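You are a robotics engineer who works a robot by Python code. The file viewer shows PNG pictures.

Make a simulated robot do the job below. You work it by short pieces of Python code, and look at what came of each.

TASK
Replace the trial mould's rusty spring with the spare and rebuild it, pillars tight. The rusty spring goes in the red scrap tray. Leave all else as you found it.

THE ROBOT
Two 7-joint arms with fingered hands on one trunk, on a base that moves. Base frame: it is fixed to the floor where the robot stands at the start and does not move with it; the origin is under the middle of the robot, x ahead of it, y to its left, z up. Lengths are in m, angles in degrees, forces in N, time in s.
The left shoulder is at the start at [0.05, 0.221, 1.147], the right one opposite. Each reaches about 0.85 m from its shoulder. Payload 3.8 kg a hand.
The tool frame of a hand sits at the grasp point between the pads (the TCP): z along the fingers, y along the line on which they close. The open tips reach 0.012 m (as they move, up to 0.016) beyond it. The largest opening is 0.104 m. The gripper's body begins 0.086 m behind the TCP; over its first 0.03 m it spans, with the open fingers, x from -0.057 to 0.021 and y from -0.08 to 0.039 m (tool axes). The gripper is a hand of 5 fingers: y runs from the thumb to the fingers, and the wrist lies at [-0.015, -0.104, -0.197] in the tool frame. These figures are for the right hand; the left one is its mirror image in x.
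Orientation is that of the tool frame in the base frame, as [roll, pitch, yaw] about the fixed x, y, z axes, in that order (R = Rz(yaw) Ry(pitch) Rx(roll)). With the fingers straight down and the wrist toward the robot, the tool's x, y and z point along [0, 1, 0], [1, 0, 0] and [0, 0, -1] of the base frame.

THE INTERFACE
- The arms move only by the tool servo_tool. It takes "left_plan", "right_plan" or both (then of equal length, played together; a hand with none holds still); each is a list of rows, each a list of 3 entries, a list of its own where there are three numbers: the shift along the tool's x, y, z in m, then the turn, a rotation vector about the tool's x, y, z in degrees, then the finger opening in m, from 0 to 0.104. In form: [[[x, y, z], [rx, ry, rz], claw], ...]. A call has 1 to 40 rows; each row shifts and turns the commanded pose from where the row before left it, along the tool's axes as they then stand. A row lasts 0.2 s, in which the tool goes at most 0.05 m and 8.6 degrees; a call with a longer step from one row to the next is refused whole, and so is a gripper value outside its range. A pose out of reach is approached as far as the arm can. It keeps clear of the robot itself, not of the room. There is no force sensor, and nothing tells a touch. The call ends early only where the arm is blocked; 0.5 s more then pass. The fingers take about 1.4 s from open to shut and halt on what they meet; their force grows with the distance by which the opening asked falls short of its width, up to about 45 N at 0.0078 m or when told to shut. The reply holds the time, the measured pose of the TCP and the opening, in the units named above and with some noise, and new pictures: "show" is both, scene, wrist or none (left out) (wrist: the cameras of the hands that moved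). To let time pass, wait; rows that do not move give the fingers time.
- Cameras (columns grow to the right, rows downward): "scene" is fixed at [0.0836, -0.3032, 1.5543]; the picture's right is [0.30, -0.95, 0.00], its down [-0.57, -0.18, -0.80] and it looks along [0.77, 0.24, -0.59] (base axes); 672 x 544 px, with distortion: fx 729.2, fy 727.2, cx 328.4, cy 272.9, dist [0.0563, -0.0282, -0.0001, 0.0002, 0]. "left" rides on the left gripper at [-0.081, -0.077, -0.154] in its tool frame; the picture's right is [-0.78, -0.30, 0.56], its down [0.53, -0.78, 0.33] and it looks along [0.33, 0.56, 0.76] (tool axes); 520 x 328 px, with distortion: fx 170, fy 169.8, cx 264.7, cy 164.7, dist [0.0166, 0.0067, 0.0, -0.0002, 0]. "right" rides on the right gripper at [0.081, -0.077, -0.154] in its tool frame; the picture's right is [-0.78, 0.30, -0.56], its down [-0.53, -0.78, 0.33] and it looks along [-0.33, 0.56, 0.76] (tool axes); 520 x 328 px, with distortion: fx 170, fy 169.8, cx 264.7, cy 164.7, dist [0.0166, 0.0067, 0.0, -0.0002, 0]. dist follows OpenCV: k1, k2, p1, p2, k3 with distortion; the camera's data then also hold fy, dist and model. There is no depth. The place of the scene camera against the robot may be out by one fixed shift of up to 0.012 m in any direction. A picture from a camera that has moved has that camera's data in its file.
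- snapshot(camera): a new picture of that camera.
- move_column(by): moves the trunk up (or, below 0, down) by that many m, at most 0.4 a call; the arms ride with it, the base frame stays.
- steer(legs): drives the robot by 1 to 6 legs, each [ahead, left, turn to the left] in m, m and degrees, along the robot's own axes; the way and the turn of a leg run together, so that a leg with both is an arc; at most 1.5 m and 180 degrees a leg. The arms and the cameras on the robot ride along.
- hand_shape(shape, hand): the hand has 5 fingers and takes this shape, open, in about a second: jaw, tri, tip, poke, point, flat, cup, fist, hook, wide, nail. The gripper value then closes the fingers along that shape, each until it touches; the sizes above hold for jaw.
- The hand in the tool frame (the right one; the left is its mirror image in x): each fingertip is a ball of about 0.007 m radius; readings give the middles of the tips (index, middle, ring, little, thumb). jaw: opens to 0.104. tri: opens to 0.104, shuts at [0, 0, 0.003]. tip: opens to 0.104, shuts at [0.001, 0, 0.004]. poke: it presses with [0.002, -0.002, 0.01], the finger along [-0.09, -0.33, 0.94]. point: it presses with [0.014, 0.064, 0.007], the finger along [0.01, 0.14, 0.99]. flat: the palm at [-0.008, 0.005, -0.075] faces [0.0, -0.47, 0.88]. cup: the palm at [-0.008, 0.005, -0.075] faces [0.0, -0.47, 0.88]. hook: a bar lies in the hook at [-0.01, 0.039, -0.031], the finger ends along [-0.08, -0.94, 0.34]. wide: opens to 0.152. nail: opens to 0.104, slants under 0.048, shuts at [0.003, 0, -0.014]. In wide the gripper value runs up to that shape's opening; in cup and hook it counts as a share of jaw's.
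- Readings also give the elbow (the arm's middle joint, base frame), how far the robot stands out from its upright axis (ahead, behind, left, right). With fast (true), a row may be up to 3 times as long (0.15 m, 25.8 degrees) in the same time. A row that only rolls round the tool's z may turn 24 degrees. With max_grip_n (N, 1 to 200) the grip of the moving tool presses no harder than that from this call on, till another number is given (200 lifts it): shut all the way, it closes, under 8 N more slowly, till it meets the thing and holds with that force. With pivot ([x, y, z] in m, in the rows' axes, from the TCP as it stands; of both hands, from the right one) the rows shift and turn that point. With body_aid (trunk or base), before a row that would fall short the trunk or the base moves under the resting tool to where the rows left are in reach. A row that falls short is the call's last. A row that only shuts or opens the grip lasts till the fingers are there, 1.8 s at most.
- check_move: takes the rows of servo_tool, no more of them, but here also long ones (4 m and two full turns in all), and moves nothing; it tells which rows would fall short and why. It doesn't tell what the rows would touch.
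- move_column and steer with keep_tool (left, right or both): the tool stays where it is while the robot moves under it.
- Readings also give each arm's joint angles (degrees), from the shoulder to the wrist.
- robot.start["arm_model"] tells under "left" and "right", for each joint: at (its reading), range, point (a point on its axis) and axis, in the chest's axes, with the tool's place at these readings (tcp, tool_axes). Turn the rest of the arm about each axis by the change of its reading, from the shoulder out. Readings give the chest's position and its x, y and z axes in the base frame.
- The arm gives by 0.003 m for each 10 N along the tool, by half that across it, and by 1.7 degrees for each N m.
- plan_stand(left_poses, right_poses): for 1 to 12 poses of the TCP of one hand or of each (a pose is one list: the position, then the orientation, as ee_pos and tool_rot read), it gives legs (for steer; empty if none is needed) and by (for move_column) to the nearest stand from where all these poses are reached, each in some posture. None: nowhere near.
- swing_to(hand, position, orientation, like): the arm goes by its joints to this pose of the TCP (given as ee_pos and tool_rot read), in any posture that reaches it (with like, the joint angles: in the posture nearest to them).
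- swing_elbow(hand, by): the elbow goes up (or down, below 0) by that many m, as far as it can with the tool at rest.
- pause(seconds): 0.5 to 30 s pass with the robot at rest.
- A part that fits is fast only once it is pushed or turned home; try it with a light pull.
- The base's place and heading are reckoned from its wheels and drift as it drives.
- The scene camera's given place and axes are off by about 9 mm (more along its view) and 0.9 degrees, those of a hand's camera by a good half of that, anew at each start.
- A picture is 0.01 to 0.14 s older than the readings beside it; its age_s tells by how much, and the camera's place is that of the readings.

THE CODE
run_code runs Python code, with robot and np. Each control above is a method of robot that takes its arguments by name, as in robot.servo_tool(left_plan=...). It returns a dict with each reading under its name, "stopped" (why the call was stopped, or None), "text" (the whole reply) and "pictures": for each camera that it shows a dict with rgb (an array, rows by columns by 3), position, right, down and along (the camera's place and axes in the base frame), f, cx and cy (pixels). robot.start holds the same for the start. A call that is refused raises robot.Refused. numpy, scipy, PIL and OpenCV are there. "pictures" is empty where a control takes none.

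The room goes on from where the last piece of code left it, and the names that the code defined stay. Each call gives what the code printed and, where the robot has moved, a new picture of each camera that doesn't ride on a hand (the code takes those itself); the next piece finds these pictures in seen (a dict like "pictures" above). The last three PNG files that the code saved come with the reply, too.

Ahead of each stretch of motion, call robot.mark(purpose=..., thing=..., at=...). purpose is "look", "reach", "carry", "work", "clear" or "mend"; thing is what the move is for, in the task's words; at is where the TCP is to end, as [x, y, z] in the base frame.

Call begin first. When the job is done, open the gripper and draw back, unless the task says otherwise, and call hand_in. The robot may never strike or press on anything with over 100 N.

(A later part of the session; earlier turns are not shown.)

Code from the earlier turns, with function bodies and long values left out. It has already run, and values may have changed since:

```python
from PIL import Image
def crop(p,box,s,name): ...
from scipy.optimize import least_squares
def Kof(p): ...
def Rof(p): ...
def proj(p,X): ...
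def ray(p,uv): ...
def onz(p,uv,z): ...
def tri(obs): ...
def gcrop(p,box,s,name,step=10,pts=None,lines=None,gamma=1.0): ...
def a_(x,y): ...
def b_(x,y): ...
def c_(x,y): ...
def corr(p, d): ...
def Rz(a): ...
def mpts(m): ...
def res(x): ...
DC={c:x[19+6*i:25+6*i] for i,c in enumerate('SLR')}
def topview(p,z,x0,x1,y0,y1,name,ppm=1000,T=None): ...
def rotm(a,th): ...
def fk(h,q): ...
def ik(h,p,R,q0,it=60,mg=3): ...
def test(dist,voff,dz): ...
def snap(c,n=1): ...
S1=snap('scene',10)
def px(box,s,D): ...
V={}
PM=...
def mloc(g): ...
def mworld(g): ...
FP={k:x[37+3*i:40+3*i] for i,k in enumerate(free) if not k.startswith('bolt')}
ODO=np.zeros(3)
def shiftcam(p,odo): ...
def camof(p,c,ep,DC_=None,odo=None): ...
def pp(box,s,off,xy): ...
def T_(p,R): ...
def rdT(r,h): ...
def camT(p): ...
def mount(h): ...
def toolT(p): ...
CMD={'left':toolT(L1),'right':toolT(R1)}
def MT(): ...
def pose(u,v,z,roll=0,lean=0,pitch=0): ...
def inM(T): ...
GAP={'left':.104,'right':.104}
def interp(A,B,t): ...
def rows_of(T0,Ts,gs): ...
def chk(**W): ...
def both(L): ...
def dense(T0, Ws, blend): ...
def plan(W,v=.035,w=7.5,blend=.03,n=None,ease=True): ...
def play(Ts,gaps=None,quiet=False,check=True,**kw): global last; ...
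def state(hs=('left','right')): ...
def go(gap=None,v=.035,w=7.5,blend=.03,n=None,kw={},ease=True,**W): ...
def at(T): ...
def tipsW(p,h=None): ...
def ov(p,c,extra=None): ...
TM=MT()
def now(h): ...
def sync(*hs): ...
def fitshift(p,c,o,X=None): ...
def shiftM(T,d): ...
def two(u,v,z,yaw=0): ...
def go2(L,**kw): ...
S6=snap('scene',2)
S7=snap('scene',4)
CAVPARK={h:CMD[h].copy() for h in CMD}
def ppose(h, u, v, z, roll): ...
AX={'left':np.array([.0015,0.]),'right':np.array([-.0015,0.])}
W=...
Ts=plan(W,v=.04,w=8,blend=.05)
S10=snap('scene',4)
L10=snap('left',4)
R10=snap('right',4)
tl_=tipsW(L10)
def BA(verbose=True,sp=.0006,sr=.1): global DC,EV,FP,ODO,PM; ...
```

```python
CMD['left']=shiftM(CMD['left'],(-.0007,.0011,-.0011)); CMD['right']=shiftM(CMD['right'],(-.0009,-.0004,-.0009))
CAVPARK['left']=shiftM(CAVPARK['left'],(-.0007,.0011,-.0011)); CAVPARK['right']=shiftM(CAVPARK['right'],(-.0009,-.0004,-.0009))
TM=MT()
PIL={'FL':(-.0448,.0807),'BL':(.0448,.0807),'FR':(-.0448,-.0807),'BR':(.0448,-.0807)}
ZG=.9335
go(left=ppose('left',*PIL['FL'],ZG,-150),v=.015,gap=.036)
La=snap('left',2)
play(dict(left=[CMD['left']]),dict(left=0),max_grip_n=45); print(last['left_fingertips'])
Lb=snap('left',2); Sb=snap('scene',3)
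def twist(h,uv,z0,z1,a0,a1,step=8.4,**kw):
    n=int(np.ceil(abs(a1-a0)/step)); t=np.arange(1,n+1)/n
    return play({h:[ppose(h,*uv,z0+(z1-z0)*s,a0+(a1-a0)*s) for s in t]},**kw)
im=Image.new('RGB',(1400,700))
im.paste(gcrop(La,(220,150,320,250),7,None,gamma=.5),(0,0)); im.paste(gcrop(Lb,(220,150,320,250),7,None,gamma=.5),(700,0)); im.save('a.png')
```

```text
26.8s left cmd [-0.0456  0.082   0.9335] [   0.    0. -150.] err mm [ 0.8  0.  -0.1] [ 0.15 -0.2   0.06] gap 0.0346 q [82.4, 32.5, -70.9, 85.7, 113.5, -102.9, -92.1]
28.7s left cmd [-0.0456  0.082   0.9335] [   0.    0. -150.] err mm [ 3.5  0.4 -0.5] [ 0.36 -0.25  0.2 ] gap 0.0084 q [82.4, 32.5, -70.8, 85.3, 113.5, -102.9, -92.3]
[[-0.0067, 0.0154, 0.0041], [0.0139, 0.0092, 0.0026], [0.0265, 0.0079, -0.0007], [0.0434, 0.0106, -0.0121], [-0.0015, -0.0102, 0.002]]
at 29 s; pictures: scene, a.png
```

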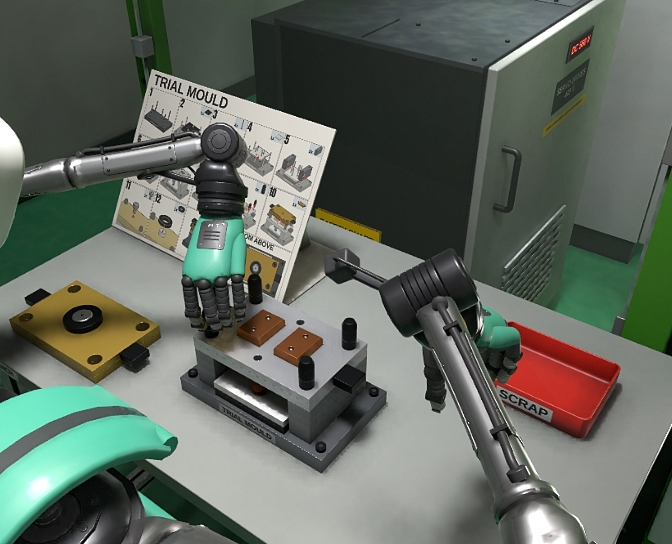

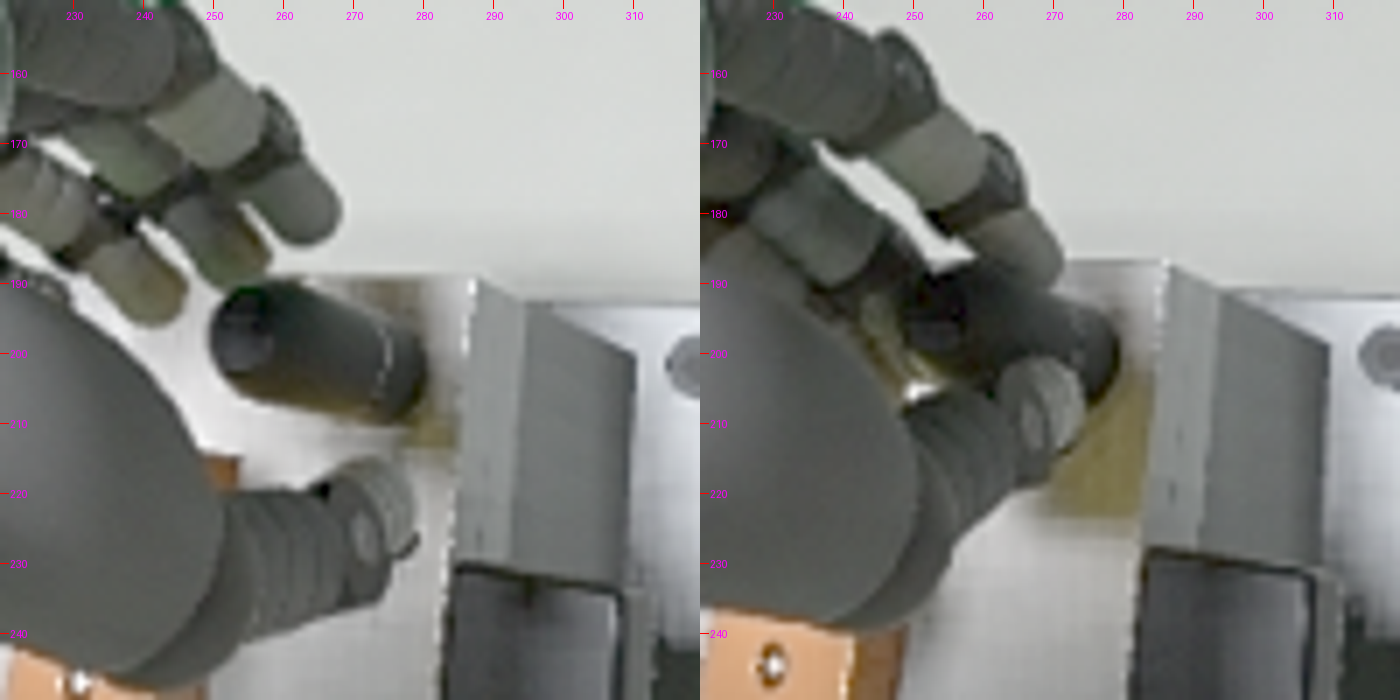

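```python
def toolcam(h):
    p=dict(L10 if h=='left' else R10); M=mount(h); p['position']=M[:3,3]; p['right'],p['down'],p['along']=M[:3,:3].T
    return corr(p,DC[h[0].upper()])
print(onz(toolcam('left'),(254.1,198.2),-.0155),onz(toolcam('left'),(253.5,196.1),-.0155))
AX={'left':np.array([.001,.003]),'right':np.array([-.001,.003])}
robot.mark(purpose='work',thing='front left pillar (unscrew)',at=at(pose(*PIL['FL'],ZG)))
twist('left',PIL['FL'],ZG,ZG+.0005,-150,-30)
print(last['left_fingertips'])
Lc=snap('left',2); Sc=snap('scene',3)
im=Image.new('RGB',(1400,1300))
im.paste(gcrop(Lb,(220,150,320,250),7,None,gamma=.5),(0,0)); im.paste(gcrop(Lc,(220,150,320,250),7,None,gamma=.5),(700,0))
im.paste(gcrop(S10,(175,290,245,350),10,None,gamma=.5),(0,700)); im.paste(gcrop(Sc,(175,290,245,350),10,None,gamma=.5),(700,700)); im.save('a.png')
```

```text
[ 0.0017 -0.0004 -0.0155] [ 0.0017  0.0022 -0.0155]
32.2s left cmd [-0.0479  0.0813  0.934 ] [  0.   0. -30.] err mm [ 1.5  3.3 -0.1] [ 0.35 -0.39  0.07] gap 0.0078 q [78.4, 56.9, -73.3, 131.6, 55.5, -70.3, 46.4]
[[-0.0078, 0.0145, 0.0044], [0.0095, 0.0111, 0.0042], [0.0265, 0.0079, -0.0007], [0.0434, 0.0106, -0.0121], [-0.0004, -0.0105, 0.001]]
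at 32 s; pictures: scene, a.png
```

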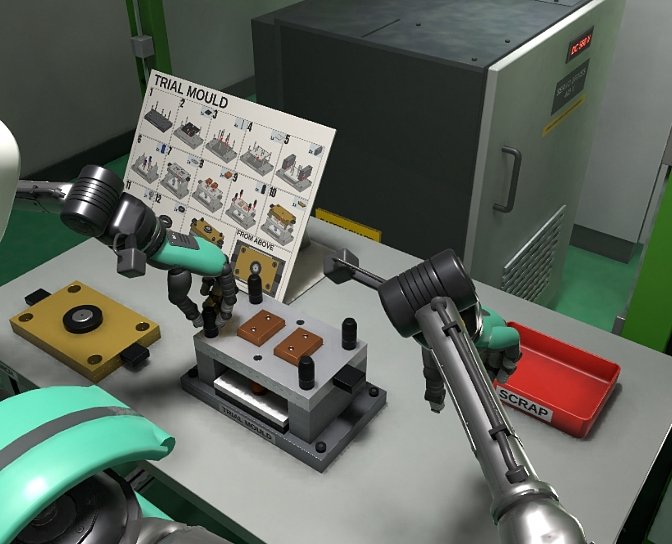

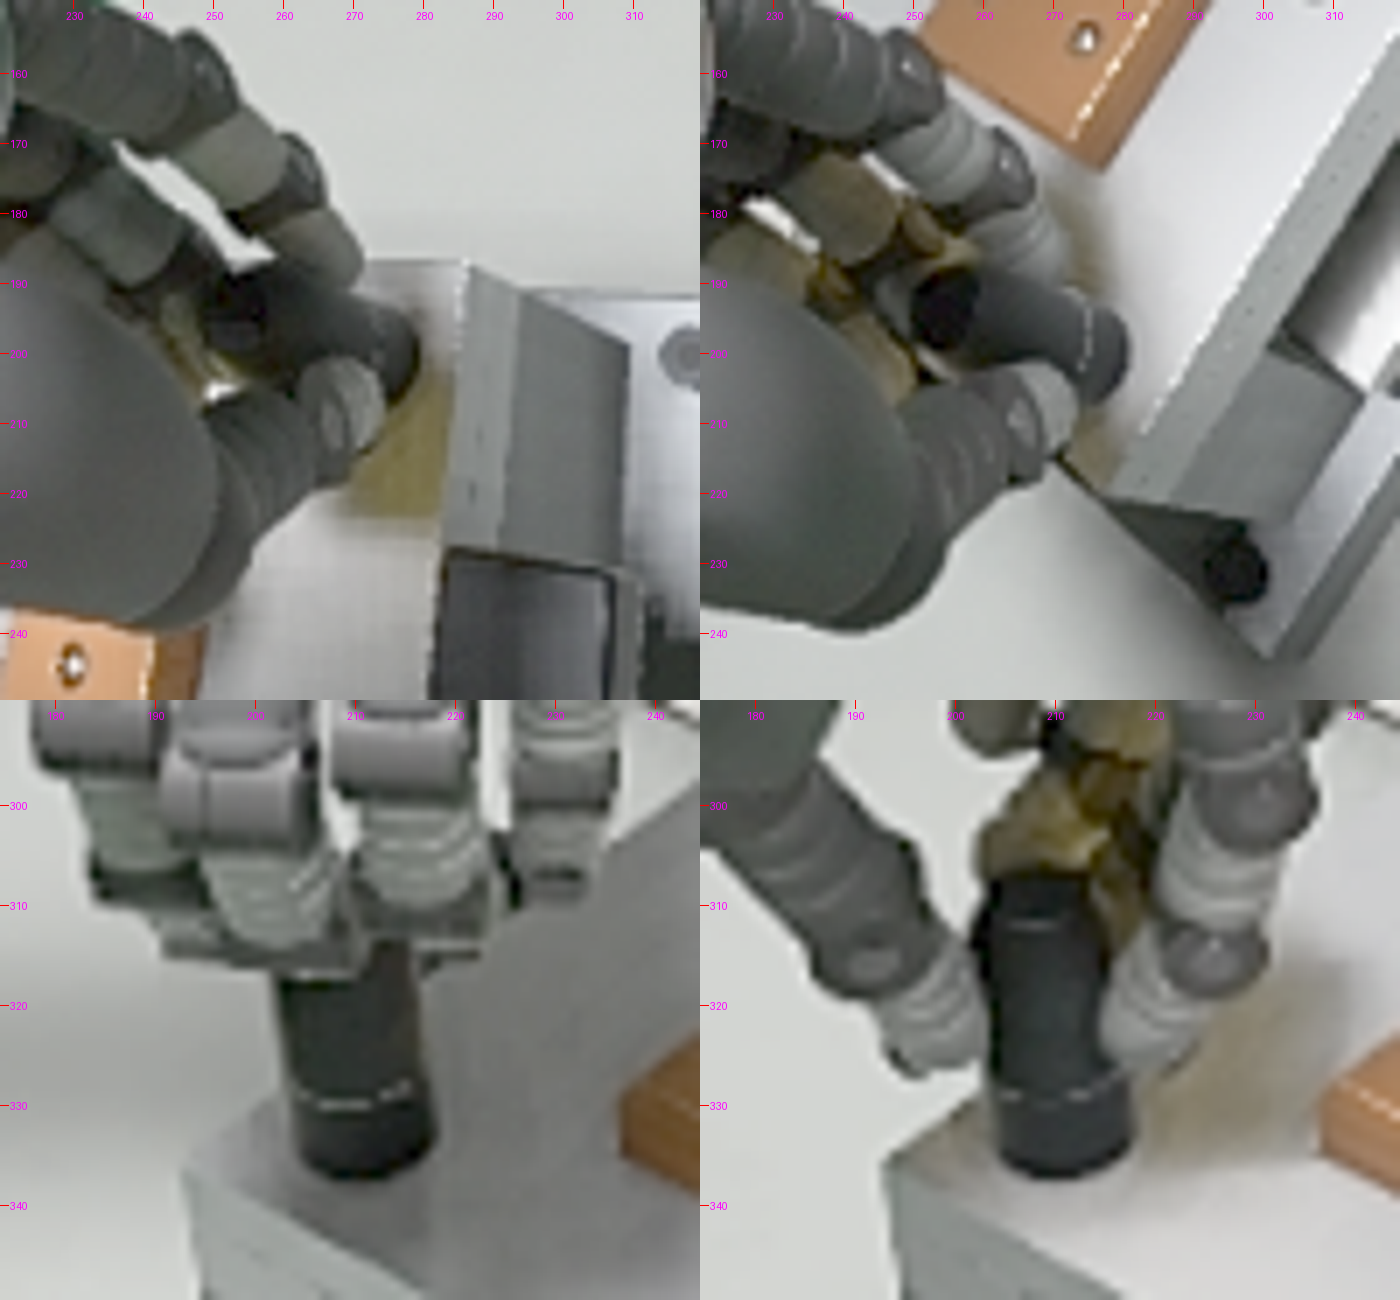

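```python
Sc=snap('scene',10)
im=Image.new('RGB',(1440,900))
for i,p in enumerate((S1,S7,S10,Sc)): im.paste(gcrop(p,(199,298,223,343),15,None,gamma=.4,step=5),(360*i,0))
im.save('a.png')
for p in (S1,S6,S10,Sc): print(np.round(p['f32'][303:341,208:211].mean((1,2))).astype(int).tolist())
```

```text
[14, 12, 12, 19, 22, 24, 24, 23, 23, 88, 9, 11, 12, 11, 12, 12, 12, 13, 11, 5, 23, 111, 131, 127, 128, 130, 136, 131, 78, 55, 59, 61, 61, 65, 67, 62, 65, 65]
[42, 46, 51, 52, 52, 50, 50, 53, 52, 47, 4, 2, 5, 5, 7, 7, 7, 9, 9, 9, 8, 8, 8, 9, 9, 9, 6, 37, 7, 8, 8, 9, 8, 4, 1, 40, 62, 66]
[162, 133, 51, 38, 38, 27, 29, 30, 25, 18, 20, 25, 23, 23, 36, 5, 9, 8, 10, 8, 9, 9, 9, 9, 9, 9, 6, 36, 5, 8, 7, 7, 6, 4, 1, 22, 34, 39]
[20, 25, 26, 9, 2, 4, 4, 4, 3, 19, 7, 8, 9, 9, 10, 11, 11, 12, 13, 12, 11, 11, 12, 12, 12, 12, 11, 16, 12, 11, 12, 11, 12, 7, 3, 85, 114, 120]
at 32 s; pictures: a.png
```

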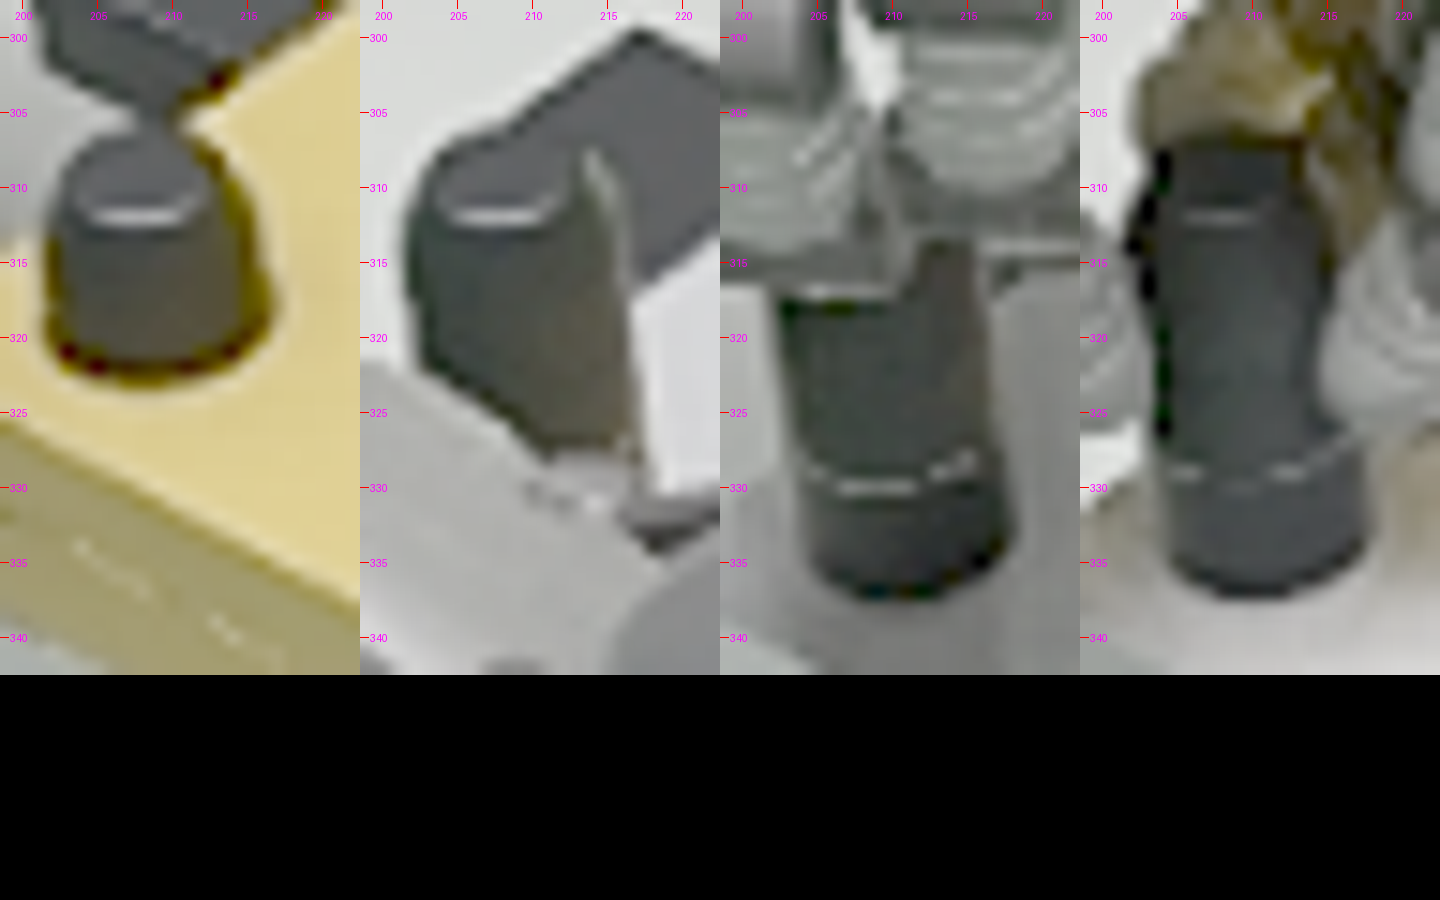

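```python
AX['left']=np.array([-.0005,.003])
twist('left',PIL['FL'],ZG+.0005,ZG+.001,-30,90)
print(last['left_fingertips'],last['left_elbow'])
Ld=snap('left',2); Sd=snap('scene',6)
im=Image.new('RGB',(1440,1400))
for i,p in enumerate((S1,S10,Sc,Sd)): im.paste(gcrop(p,(199,298,223,343),15,None,gamma=.4,step=5),(360*i,0))
im.paste(gcrop(Lc,(220,150,320,250),7,None,gamma=.5),(0,700)); im.paste(gcrop(Ld,(220,150,320,250),7,None,gamma=.5),(700,700))
im.save('a.png')
```

```text
35.7s left cmd [-0.0453  0.0777  0.9345] [ 0.  0. 90.] err mm [-1.5 -1.9  0.8] [ 0.12 -0.11  0.04] gap 0.007 q [108.6, 17.8, -104.2, 98.8, 91.9, -114.2, 168.9]
[[-0.0058, 0.018, 0.0046], [0.0107, 0.0039, 0.0006], [0.0265, 0.0079, -0.0007], [0.0434, 0.0106, -0.0121], [-0.0027, -0.0088, 0.0027]] [0.6898, 0.3016, 1.1939]
at 36 s; pictures: scene, a.png
```

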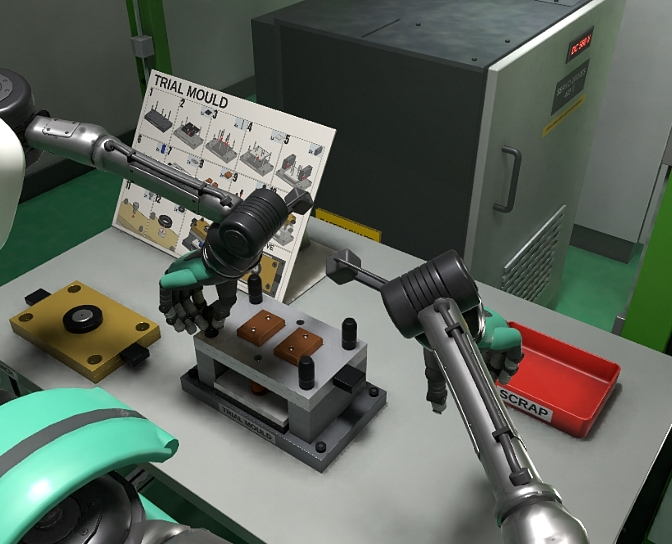

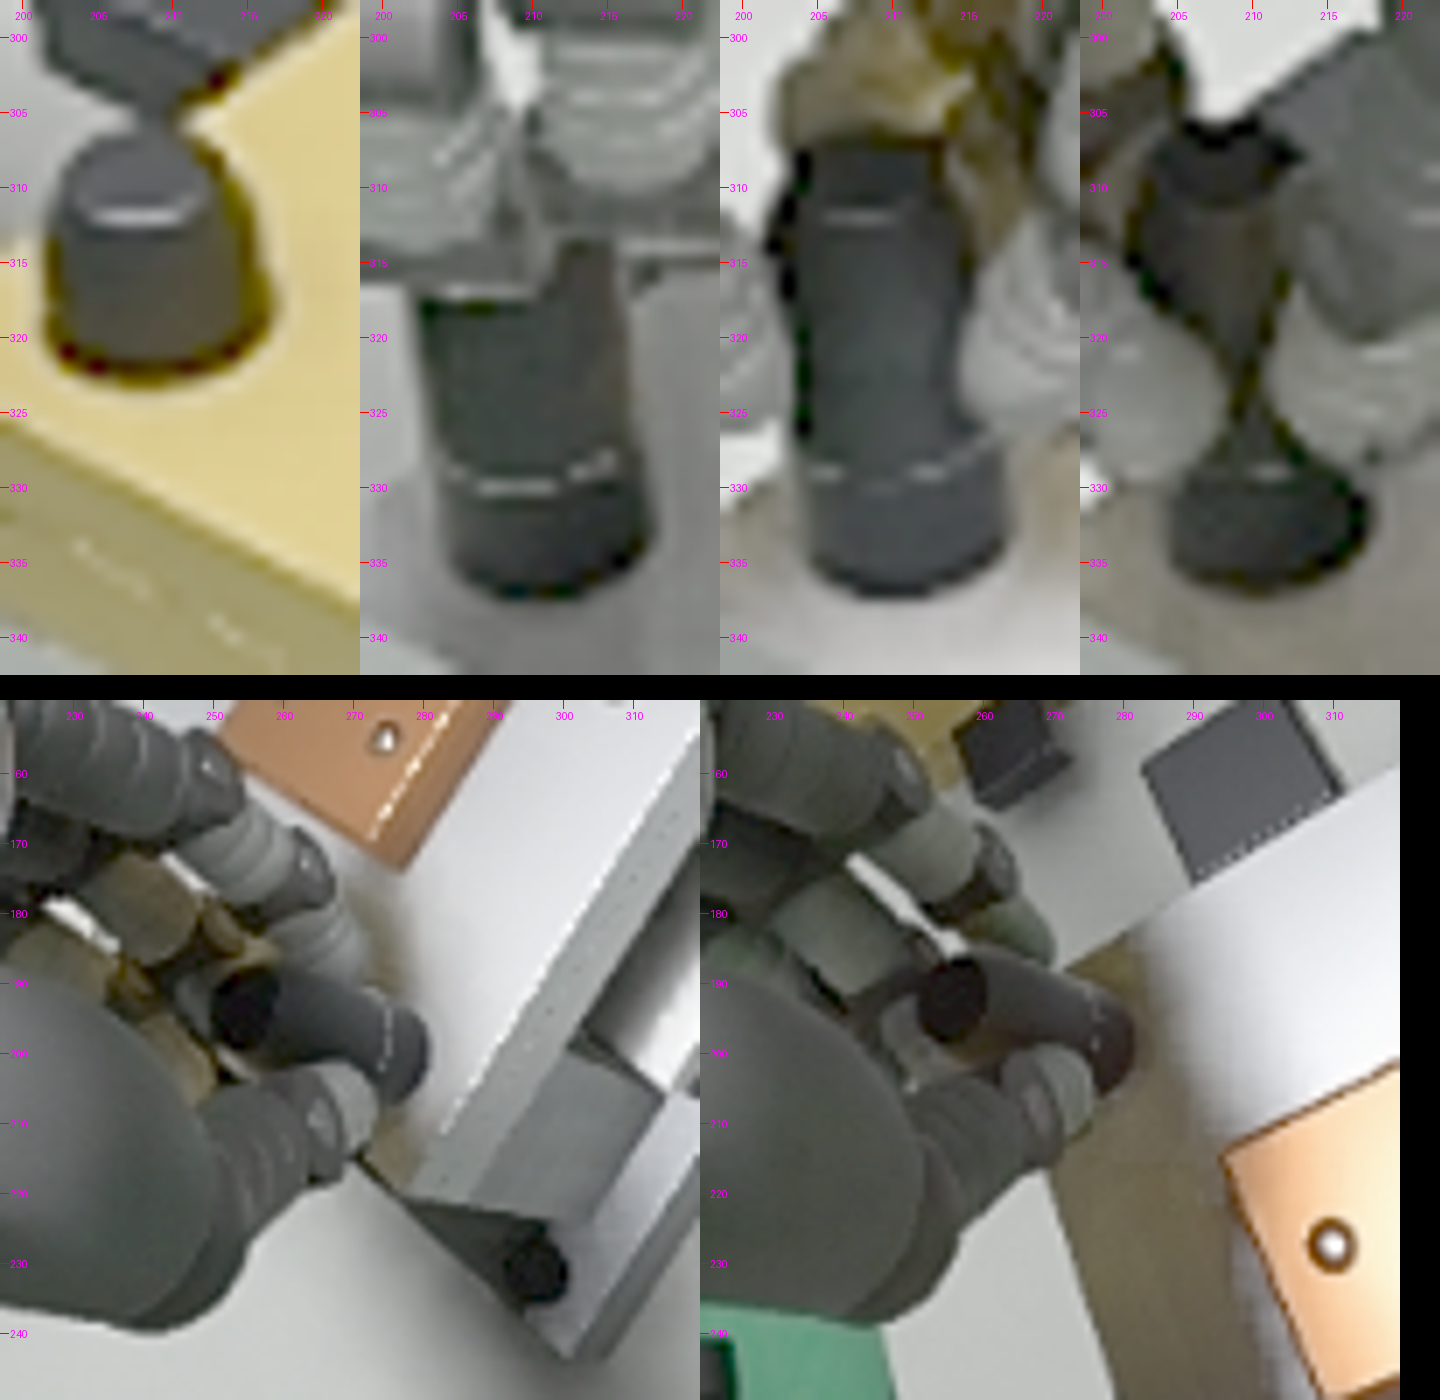

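```python
def spin(h,ang,gap=None,step=22,pre=None,**kw):
    # pure roll about the held axis; ang>0 is anticlockwise from above
    global last
    n=int(np.ceil(abs(ang)/step))+1; wt=np.ones(n); wt[0]=wt[-1]=.5; da=wt/wt.sum()*ang
    g=GAP[h] if gap is None else gap
    rows=([[[0,0,0],[0,0,0],float(g)]] if g!=GAP[h] else [])+[[[0,0,0],[0,0,float(-a)],float(g)] for a in da]
    pv=[float(AX[h][0]),float(AX[h][1]),0.]
    t=robot.check_move(**{h+'_plan':rows},pivot=pv)['text']
    if not t.startswith('every row is in reach'): print('NOT RUN',t); raise RuntimeError
    last=robot.servo_tool(**{h+'_plan':rows},pivot=pv,**kw)
    Pv=T_(pv,np.eye(3)); CMD[h]=CMD[h]@Pv@T_([0,0,0],Rz(-ang))@np.linalg.inv(Pv); GAP[h]=g
    state([h])
    if last['stopped']: print('STOPPED',last['stopped']); raise RuntimeError
spin('left',-280,gap=.038)
print(last['left_fingertips'],last['left_elbow'])
Le=snap('left',2); Se=snap('scene',4)
im=Image.new('RGB',(1400,700))
im.paste(gcrop(La,(220,150,320,250),7,None,gamma=.5),(0,0)); im.paste(gcrop(Le,(220,150,320,250),7,None,gamma=.5),(700,0)); im.save('a.png')
```

```text
40.4s left cmd [-0.0419  0.0797  0.9345] [  0.   0. 170.] err mm [ 0.5 -1.7  0.7] [ 0.51  0.14 -0.24] gap 0.0384 q [105.7, 21.5, -102.5, 78.0, 125.9, -107.4, -132.3]
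[[-0.0064, 0.0265, 0.0048], [0.0109, 0.0262, 0.0039], [0.0271, 0.0262, 0.0], [0.042, 0.0283, -0.0119], [-0.0008, -0.0271, 0.0033]] [0.6964, 0.3162, 1.1734]
at 40 s; pictures: scene, a.png
```

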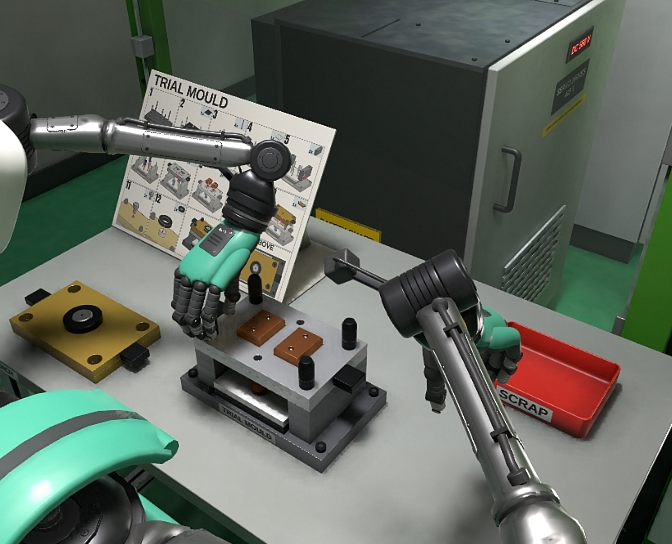

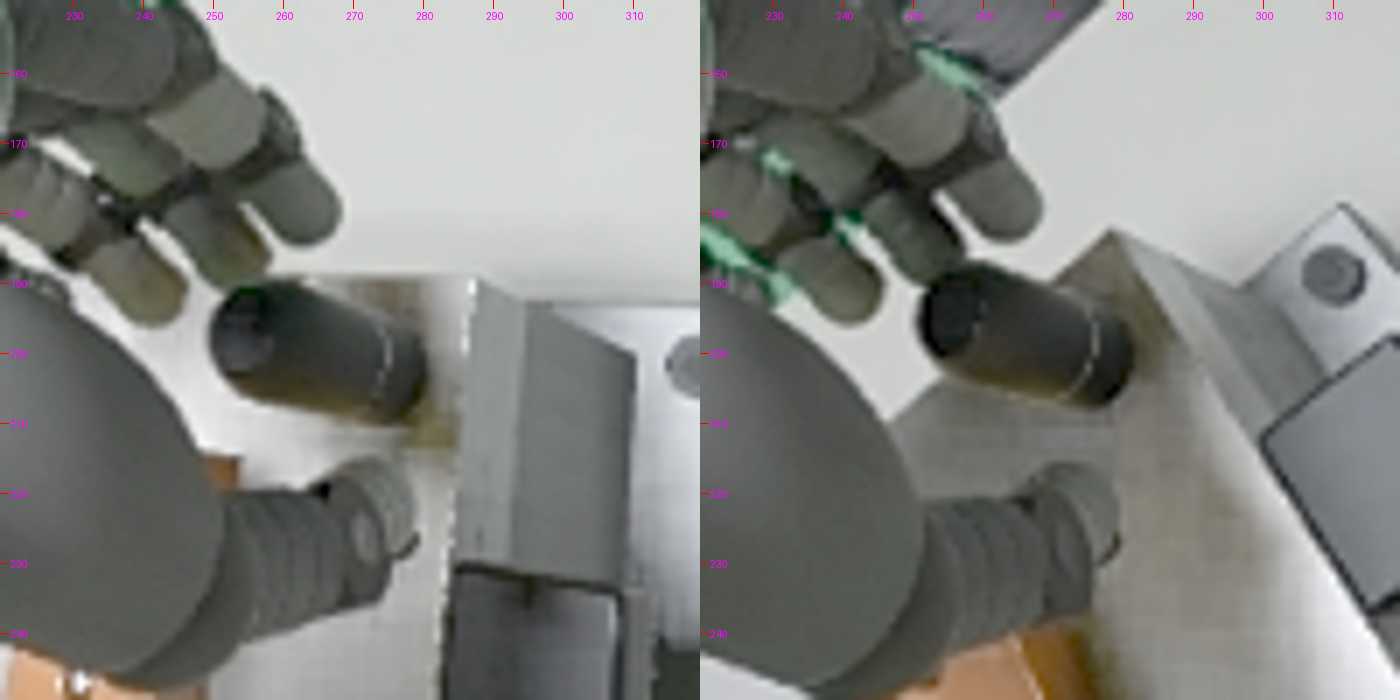

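```python
def circ(h):
    t=np.array(last[h+'_fingertips'])[[0,1,4],:2]; A=2*(t[:2]-t[2]); b=(t[:2]**2).sum(1)-(t[2]**2).sum(); c=np.linalg.solve(A,b)
    return np.round(c*1000,1),round(np.linalg.norm(t[2]-c)*1000,1),np.round(t*1000,1).tolist()
AX['left']=np.array([.002,.002])
play(dict(left=[ppose('left',*PIL['FL'],ZG+.0005,-190)]*2),dict(left=[.028,0]),max_grip_n=20); print(circ('left'))
Lb=snap('left',2)
twist('left',PIL['FL'],ZG+.0005,ZG+.003,-190,80); print(circ('left'))
Lf=snap('left',2); Sf=snap('scene',6)
im=Image.new('RGB',(1440,1400))
for i,p in enumerate((S10,Sc,Sd,Sf)): im.paste(gcrop(p,(199,298,223,343),15,None,gamma=.4,step=5),(360*i,0))
im.paste(gcrop(Lb,(220,150,320,250),7,None,gamma=.5),(0,700)); im.paste(gcrop(Lf,(220,150,320,250),7,None,gamma=.5),(700,700))
im.save('a.png')
```

```text
42.3s left cmd [-0.0425  0.0823  0.934 ] [  0.   0. 170.] err mm [ 1.5  0.6 -1. ] [ 0.12  0.19 -0.14] gap 0.0122 q [105.6, 22.0, -102.6, 78.5, 125.7, -107.4, -132.1]
(array([3.6, 2.3]), np.float64(15.0), [[-5.4, 14.3], [11.4, 15.1], [-1.1, -11.9]])
49.4s left cmd [-0.0432  0.0784  0.9365] [ 0.  0. 80.] err mm [ 1.  -0.7 -0.2] [-0.18  0.21  0.16] gap 0.0121 q [121.9, 15.6, -116.2, 103.2, 96.7, -101.8, 160.6]
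(array([5.2, 1.8]), np.float64(14.6), [[-5.7, 11.6], [12.9, 14.2], [0.3, -12.0]])
at 49 s; pictures: scene, a.png
```

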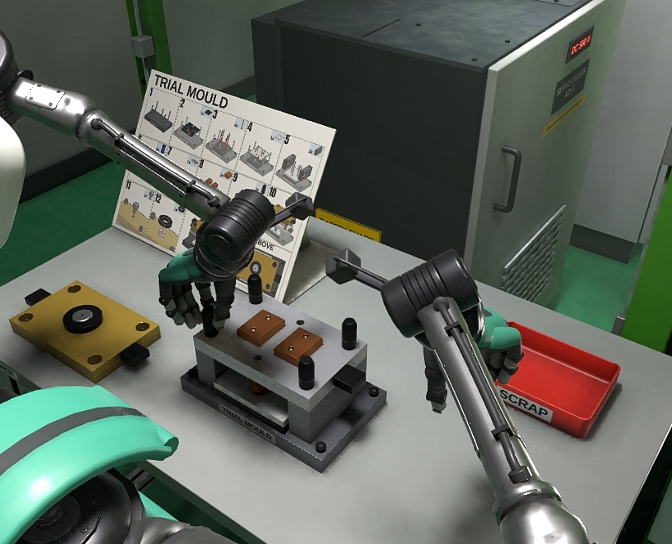

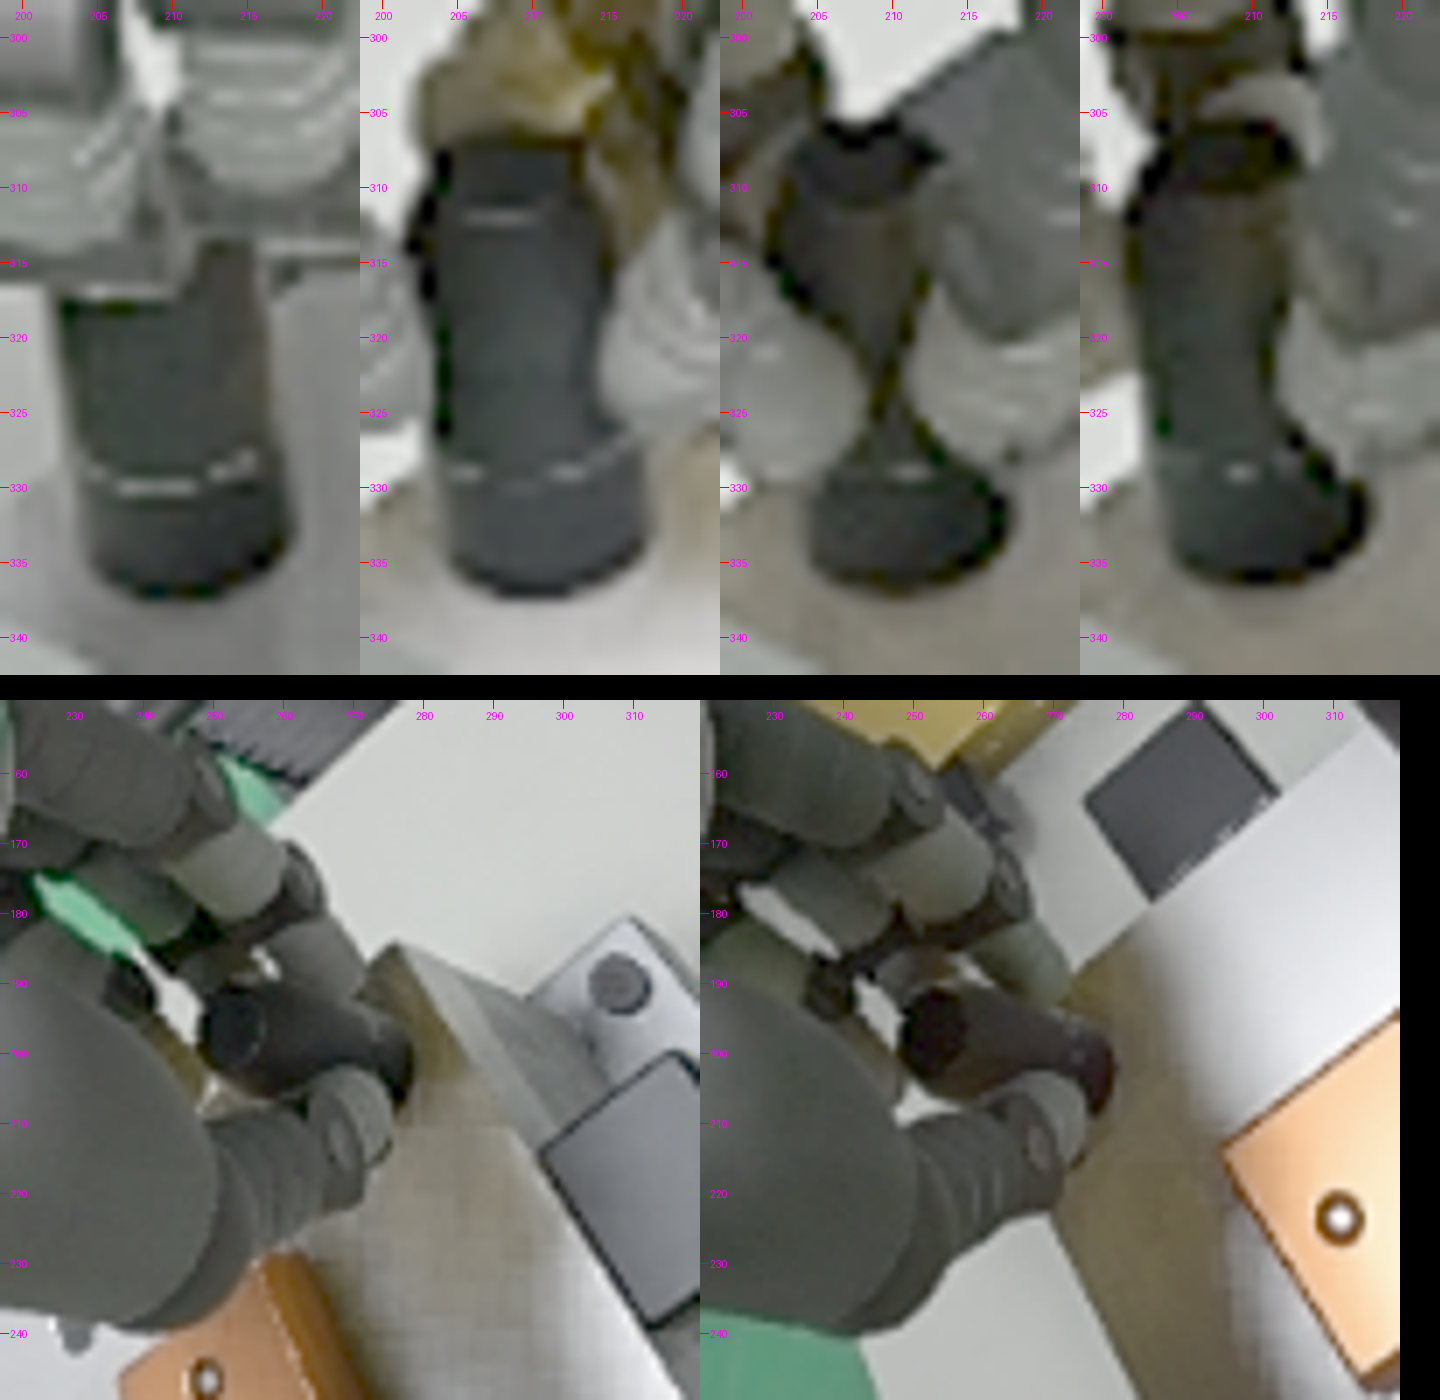

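```python
go(left=ppose('left',*PIL['FL'],ZG+.007,80),v=.002); print(circ('left'))
Lg=snap('left',2); Sg=snap('scene',6)
im=Image.new('RGB',(1440,1400))
for i,p in enumerate((S10,Sd,Sf,Sg)): im.paste(gcrop(p,(199,298,223,343),15,None,gamma=.4,step=5),(360*i,0))
im.paste(gcrop(Lf,(220,150,320,250),7,None,gamma=.5),(0,700)); im.paste(gcrop(Lg,(220,150,320,250),7,None,gamma=.5),(700,700))
im.save('a.png')
```

```text
50.6s left cmd [-0.0432  0.0784  0.9405] [ 0.  0. 80.] err mm [ 2.2 -1.1 -5.3] [-0.23  0.12  0.02] gap 0.0091 q [122.4, 15.3, -116.9, 103.2, 97.2, -101.2, 160.4]
(array([4.2, 1.7]), np.float64(14.3), [[-6.0, 11.7], [12.0, 13.7], [-0.7, -11.7]])
at 51 s; pictures: scene, a.png
```

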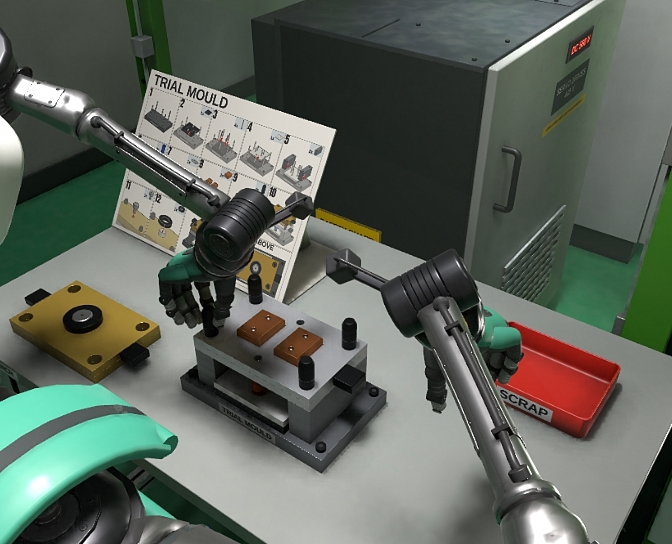

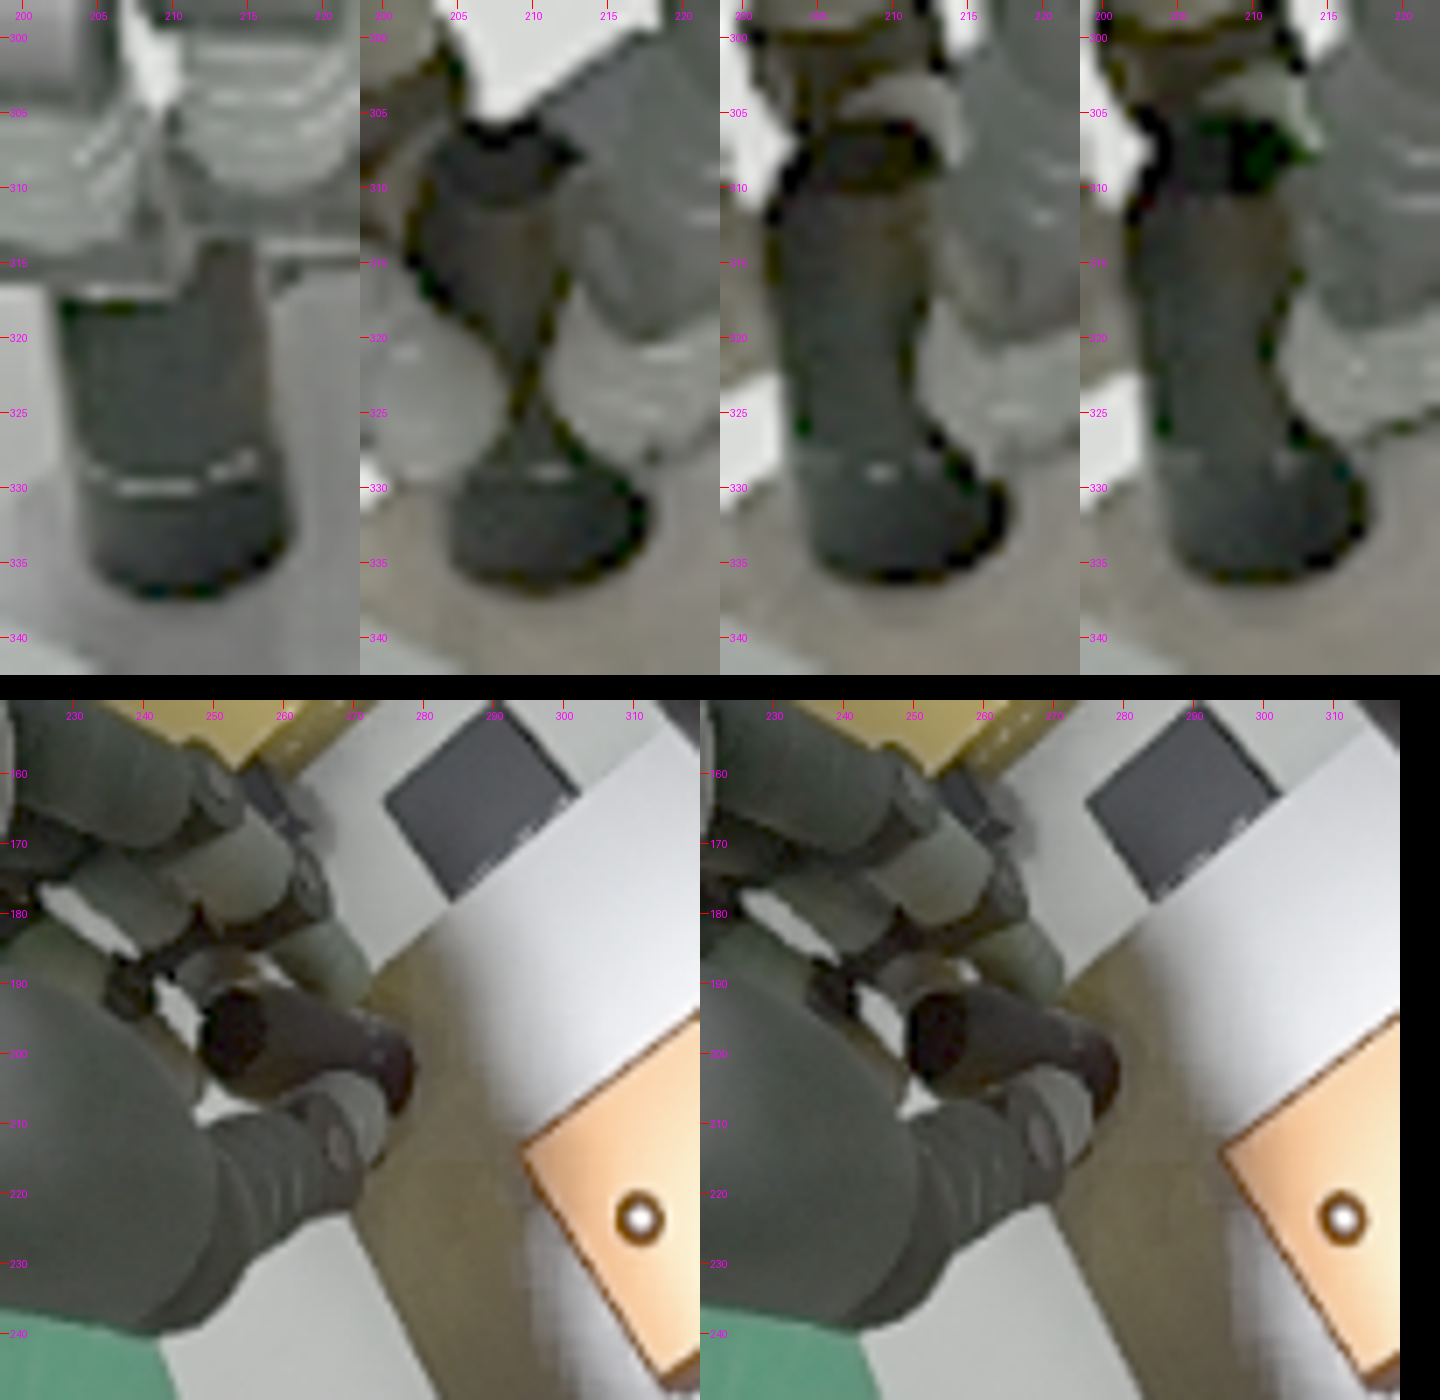

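```python
def prow(h,rows,quiet=False,**kw):
    # rows: (dz up, turn anticlockwise, gap) about the held axis
    global last
    pv=[float(AX[h][0]),float(AX[h][1]),0.]
    R_=[[[0,0,float(-dz)],[0,0,float(-a)],float(g)] for dz,a,g in rows]
    t=robot.check_move(**{h+'_plan':R_},pivot=pv)['text']
    if not t.startswith('every row is in reach'): print('NOT RUN',t); raise RuntimeError
    last=robot.servo_tool(**{h+'_plan':R_},pivot=pv,**kw)
    Pv=T_(pv,np.eye(3)); CMD[h]=CMD[h]@Pv@T_([0,0,-sum(r[0] for r in rows)],Rz(-sum(r[1] for r in rows)))@np.linalg.inv(Pv); GAP[h]=rows[-1][2]
    if not quiet: state([h])
    if last['stopped']: print('STOPPED',last['stopped']); raise RuntimeError
def turnrows(ang,gap,step,dz0=0,dz1=0):
    s=np.sign(ang); rest=ang-s*16; n=int(np.ceil(abs(rest)/step))
    return [(dz0,s*8,gap)]+[(0,rest/n,gap)]*n+[(dz1,s*8,gap)]
def zcmd(h): return CMD[h][2,3]
def restroke(h,ang,zgrip,dz0,dz1,force=20,step=16):
    dz=zgrip-zcmd(h)
    prow(h,[(0,0,.036)]+turnrows(-ang,.036,22,dz0=dz)+[(0,0,0)],max_grip_n=force); print(circ(h))
    prow(h,turnrows(ang,0,step,dz0,dz1)); print(circ(h))
def look4(h,uv,prev=[]):
    S=snap('scene',4); Hc=snap(h,2); c=proj(camof(S,'S',0),TM[:3,:3]@np.r_[uv,.93]+TM[:3,3])[0].astype(int)
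    im=Image.new('RGB',(1420,720)); box=(c[0]-15,c[1]-32,c[0]+15,c[1]+28)
    im.paste(gcrop(S10,box,12,None,gamma=.45,step=5),(0,0)); im.paste(gcrop(S,box,12,None,gamma=.45,step=5),(360,0))
    im.paste(gcrop(Hc,(220,150,320,250) if h=='left' else (210,140,310,240),7,None,gamma=.5),(720,0)); im.save('a.png'); return S,Hc
restroke('left',270,ZG+.002,.003,.0015)
Sg,Lg=look4('left',PIL['FL'])
```

```text
56.6s left cmd [-0.0425  0.0823  0.9355] [  0.   0. 170.] err mm [-0.3 -0.6  0. ] [0.17 0.05 0.12] gap 0.0131 q [104.6, 21.8, -101.7, 77.9, 124.9, -107.9, -131.7]
(array([3.3, 1.5]), np.float64(15.6), [[-6.1, 14.0], [11.9, 14.5], [-0.5, -13.6]])
60.7s left cmd [-0.0432  0.0784  0.94  ] [ 0.  0. 80.] err mm [ 0.5 -0.9 -1.3] [-0.2   0.12  0.26] gap 0.0098 q [122.2, 15.6, -115.9, 103.3, 97.1, -102.3, 160.6]
(array([3.2, 2.3]), np.float64(14.3), [[-6.1, 13.2], [10.7, 14.5], [-1.4, -11.2]])
at 61 s; pictures: scene, a.png
```

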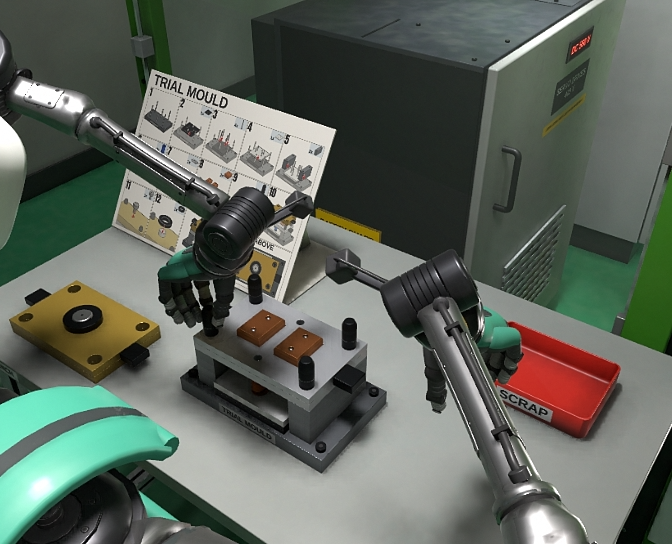

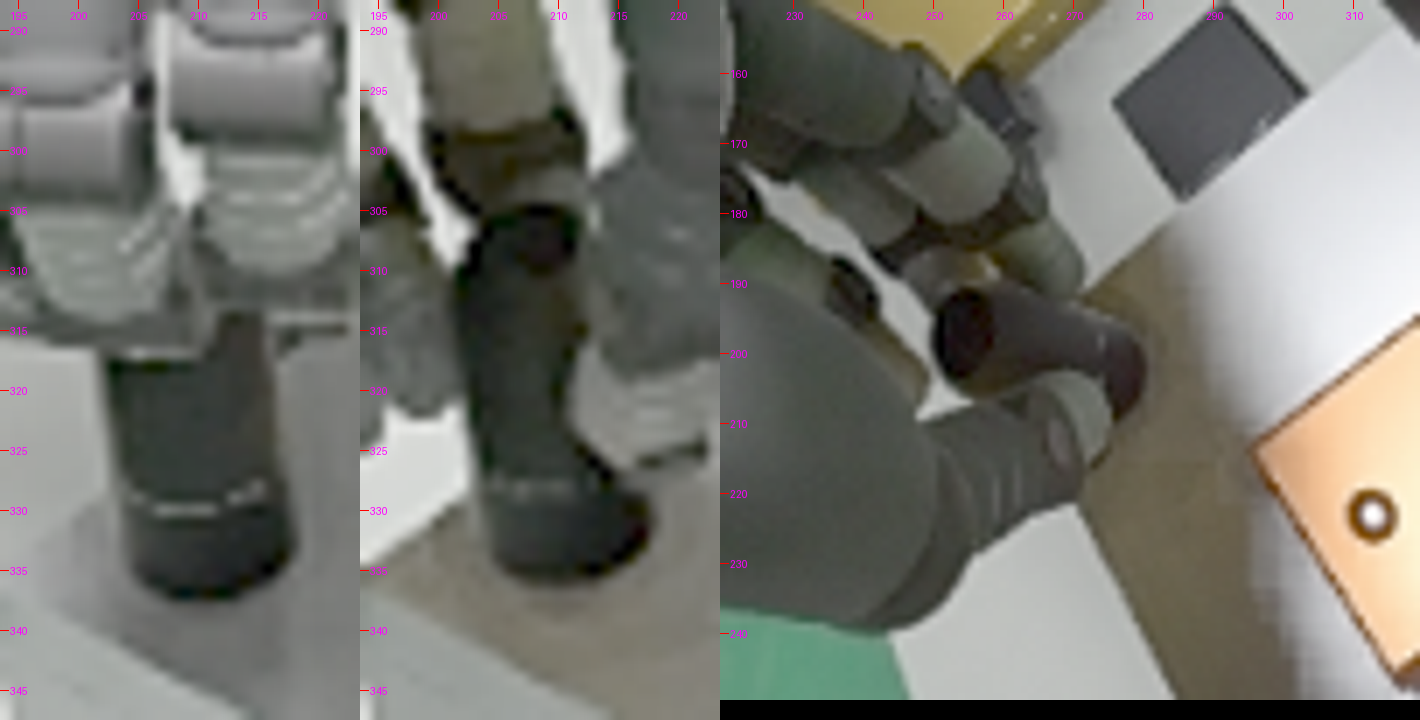

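```python
restroke('left',270,ZG+.003,.003,.0015)
Sh,Lh=look4('left',PIL['FL'])
```

```text
67.0s left cmd [-0.0425  0.0823  0.9365] [  0.   0. 170.] err mm [ 0.2  0.7 -1.4] [-0.06 -0.19 -0.08] gap 0.0116 q [105.9, 21.3, -103.3, 77.8, 126.2, -107.5, -132.3]
(array([3.1, 2.2]), np.float64(15.0), [[-6.7, 13.6], [12.4, 14.0], [0.2, -12.5]])
71.1s left cmd [-0.0432  0.0784  0.941 ] [ 0.  0. 80.] err mm [ 1.2  0.2 -2. ] [-0.   -0.13  0.04] gap 0.0099 q [124.7, 14.8, -117.7, 103.5, 99.0, -100.8, 160.0]
(array([3.1, 0.8]), np.float64(14.9), [[-4.6, 13.5], [11.3, 13.2], [-1.0, -13.5]])
at 71 s; pictures: scene, a.png
```

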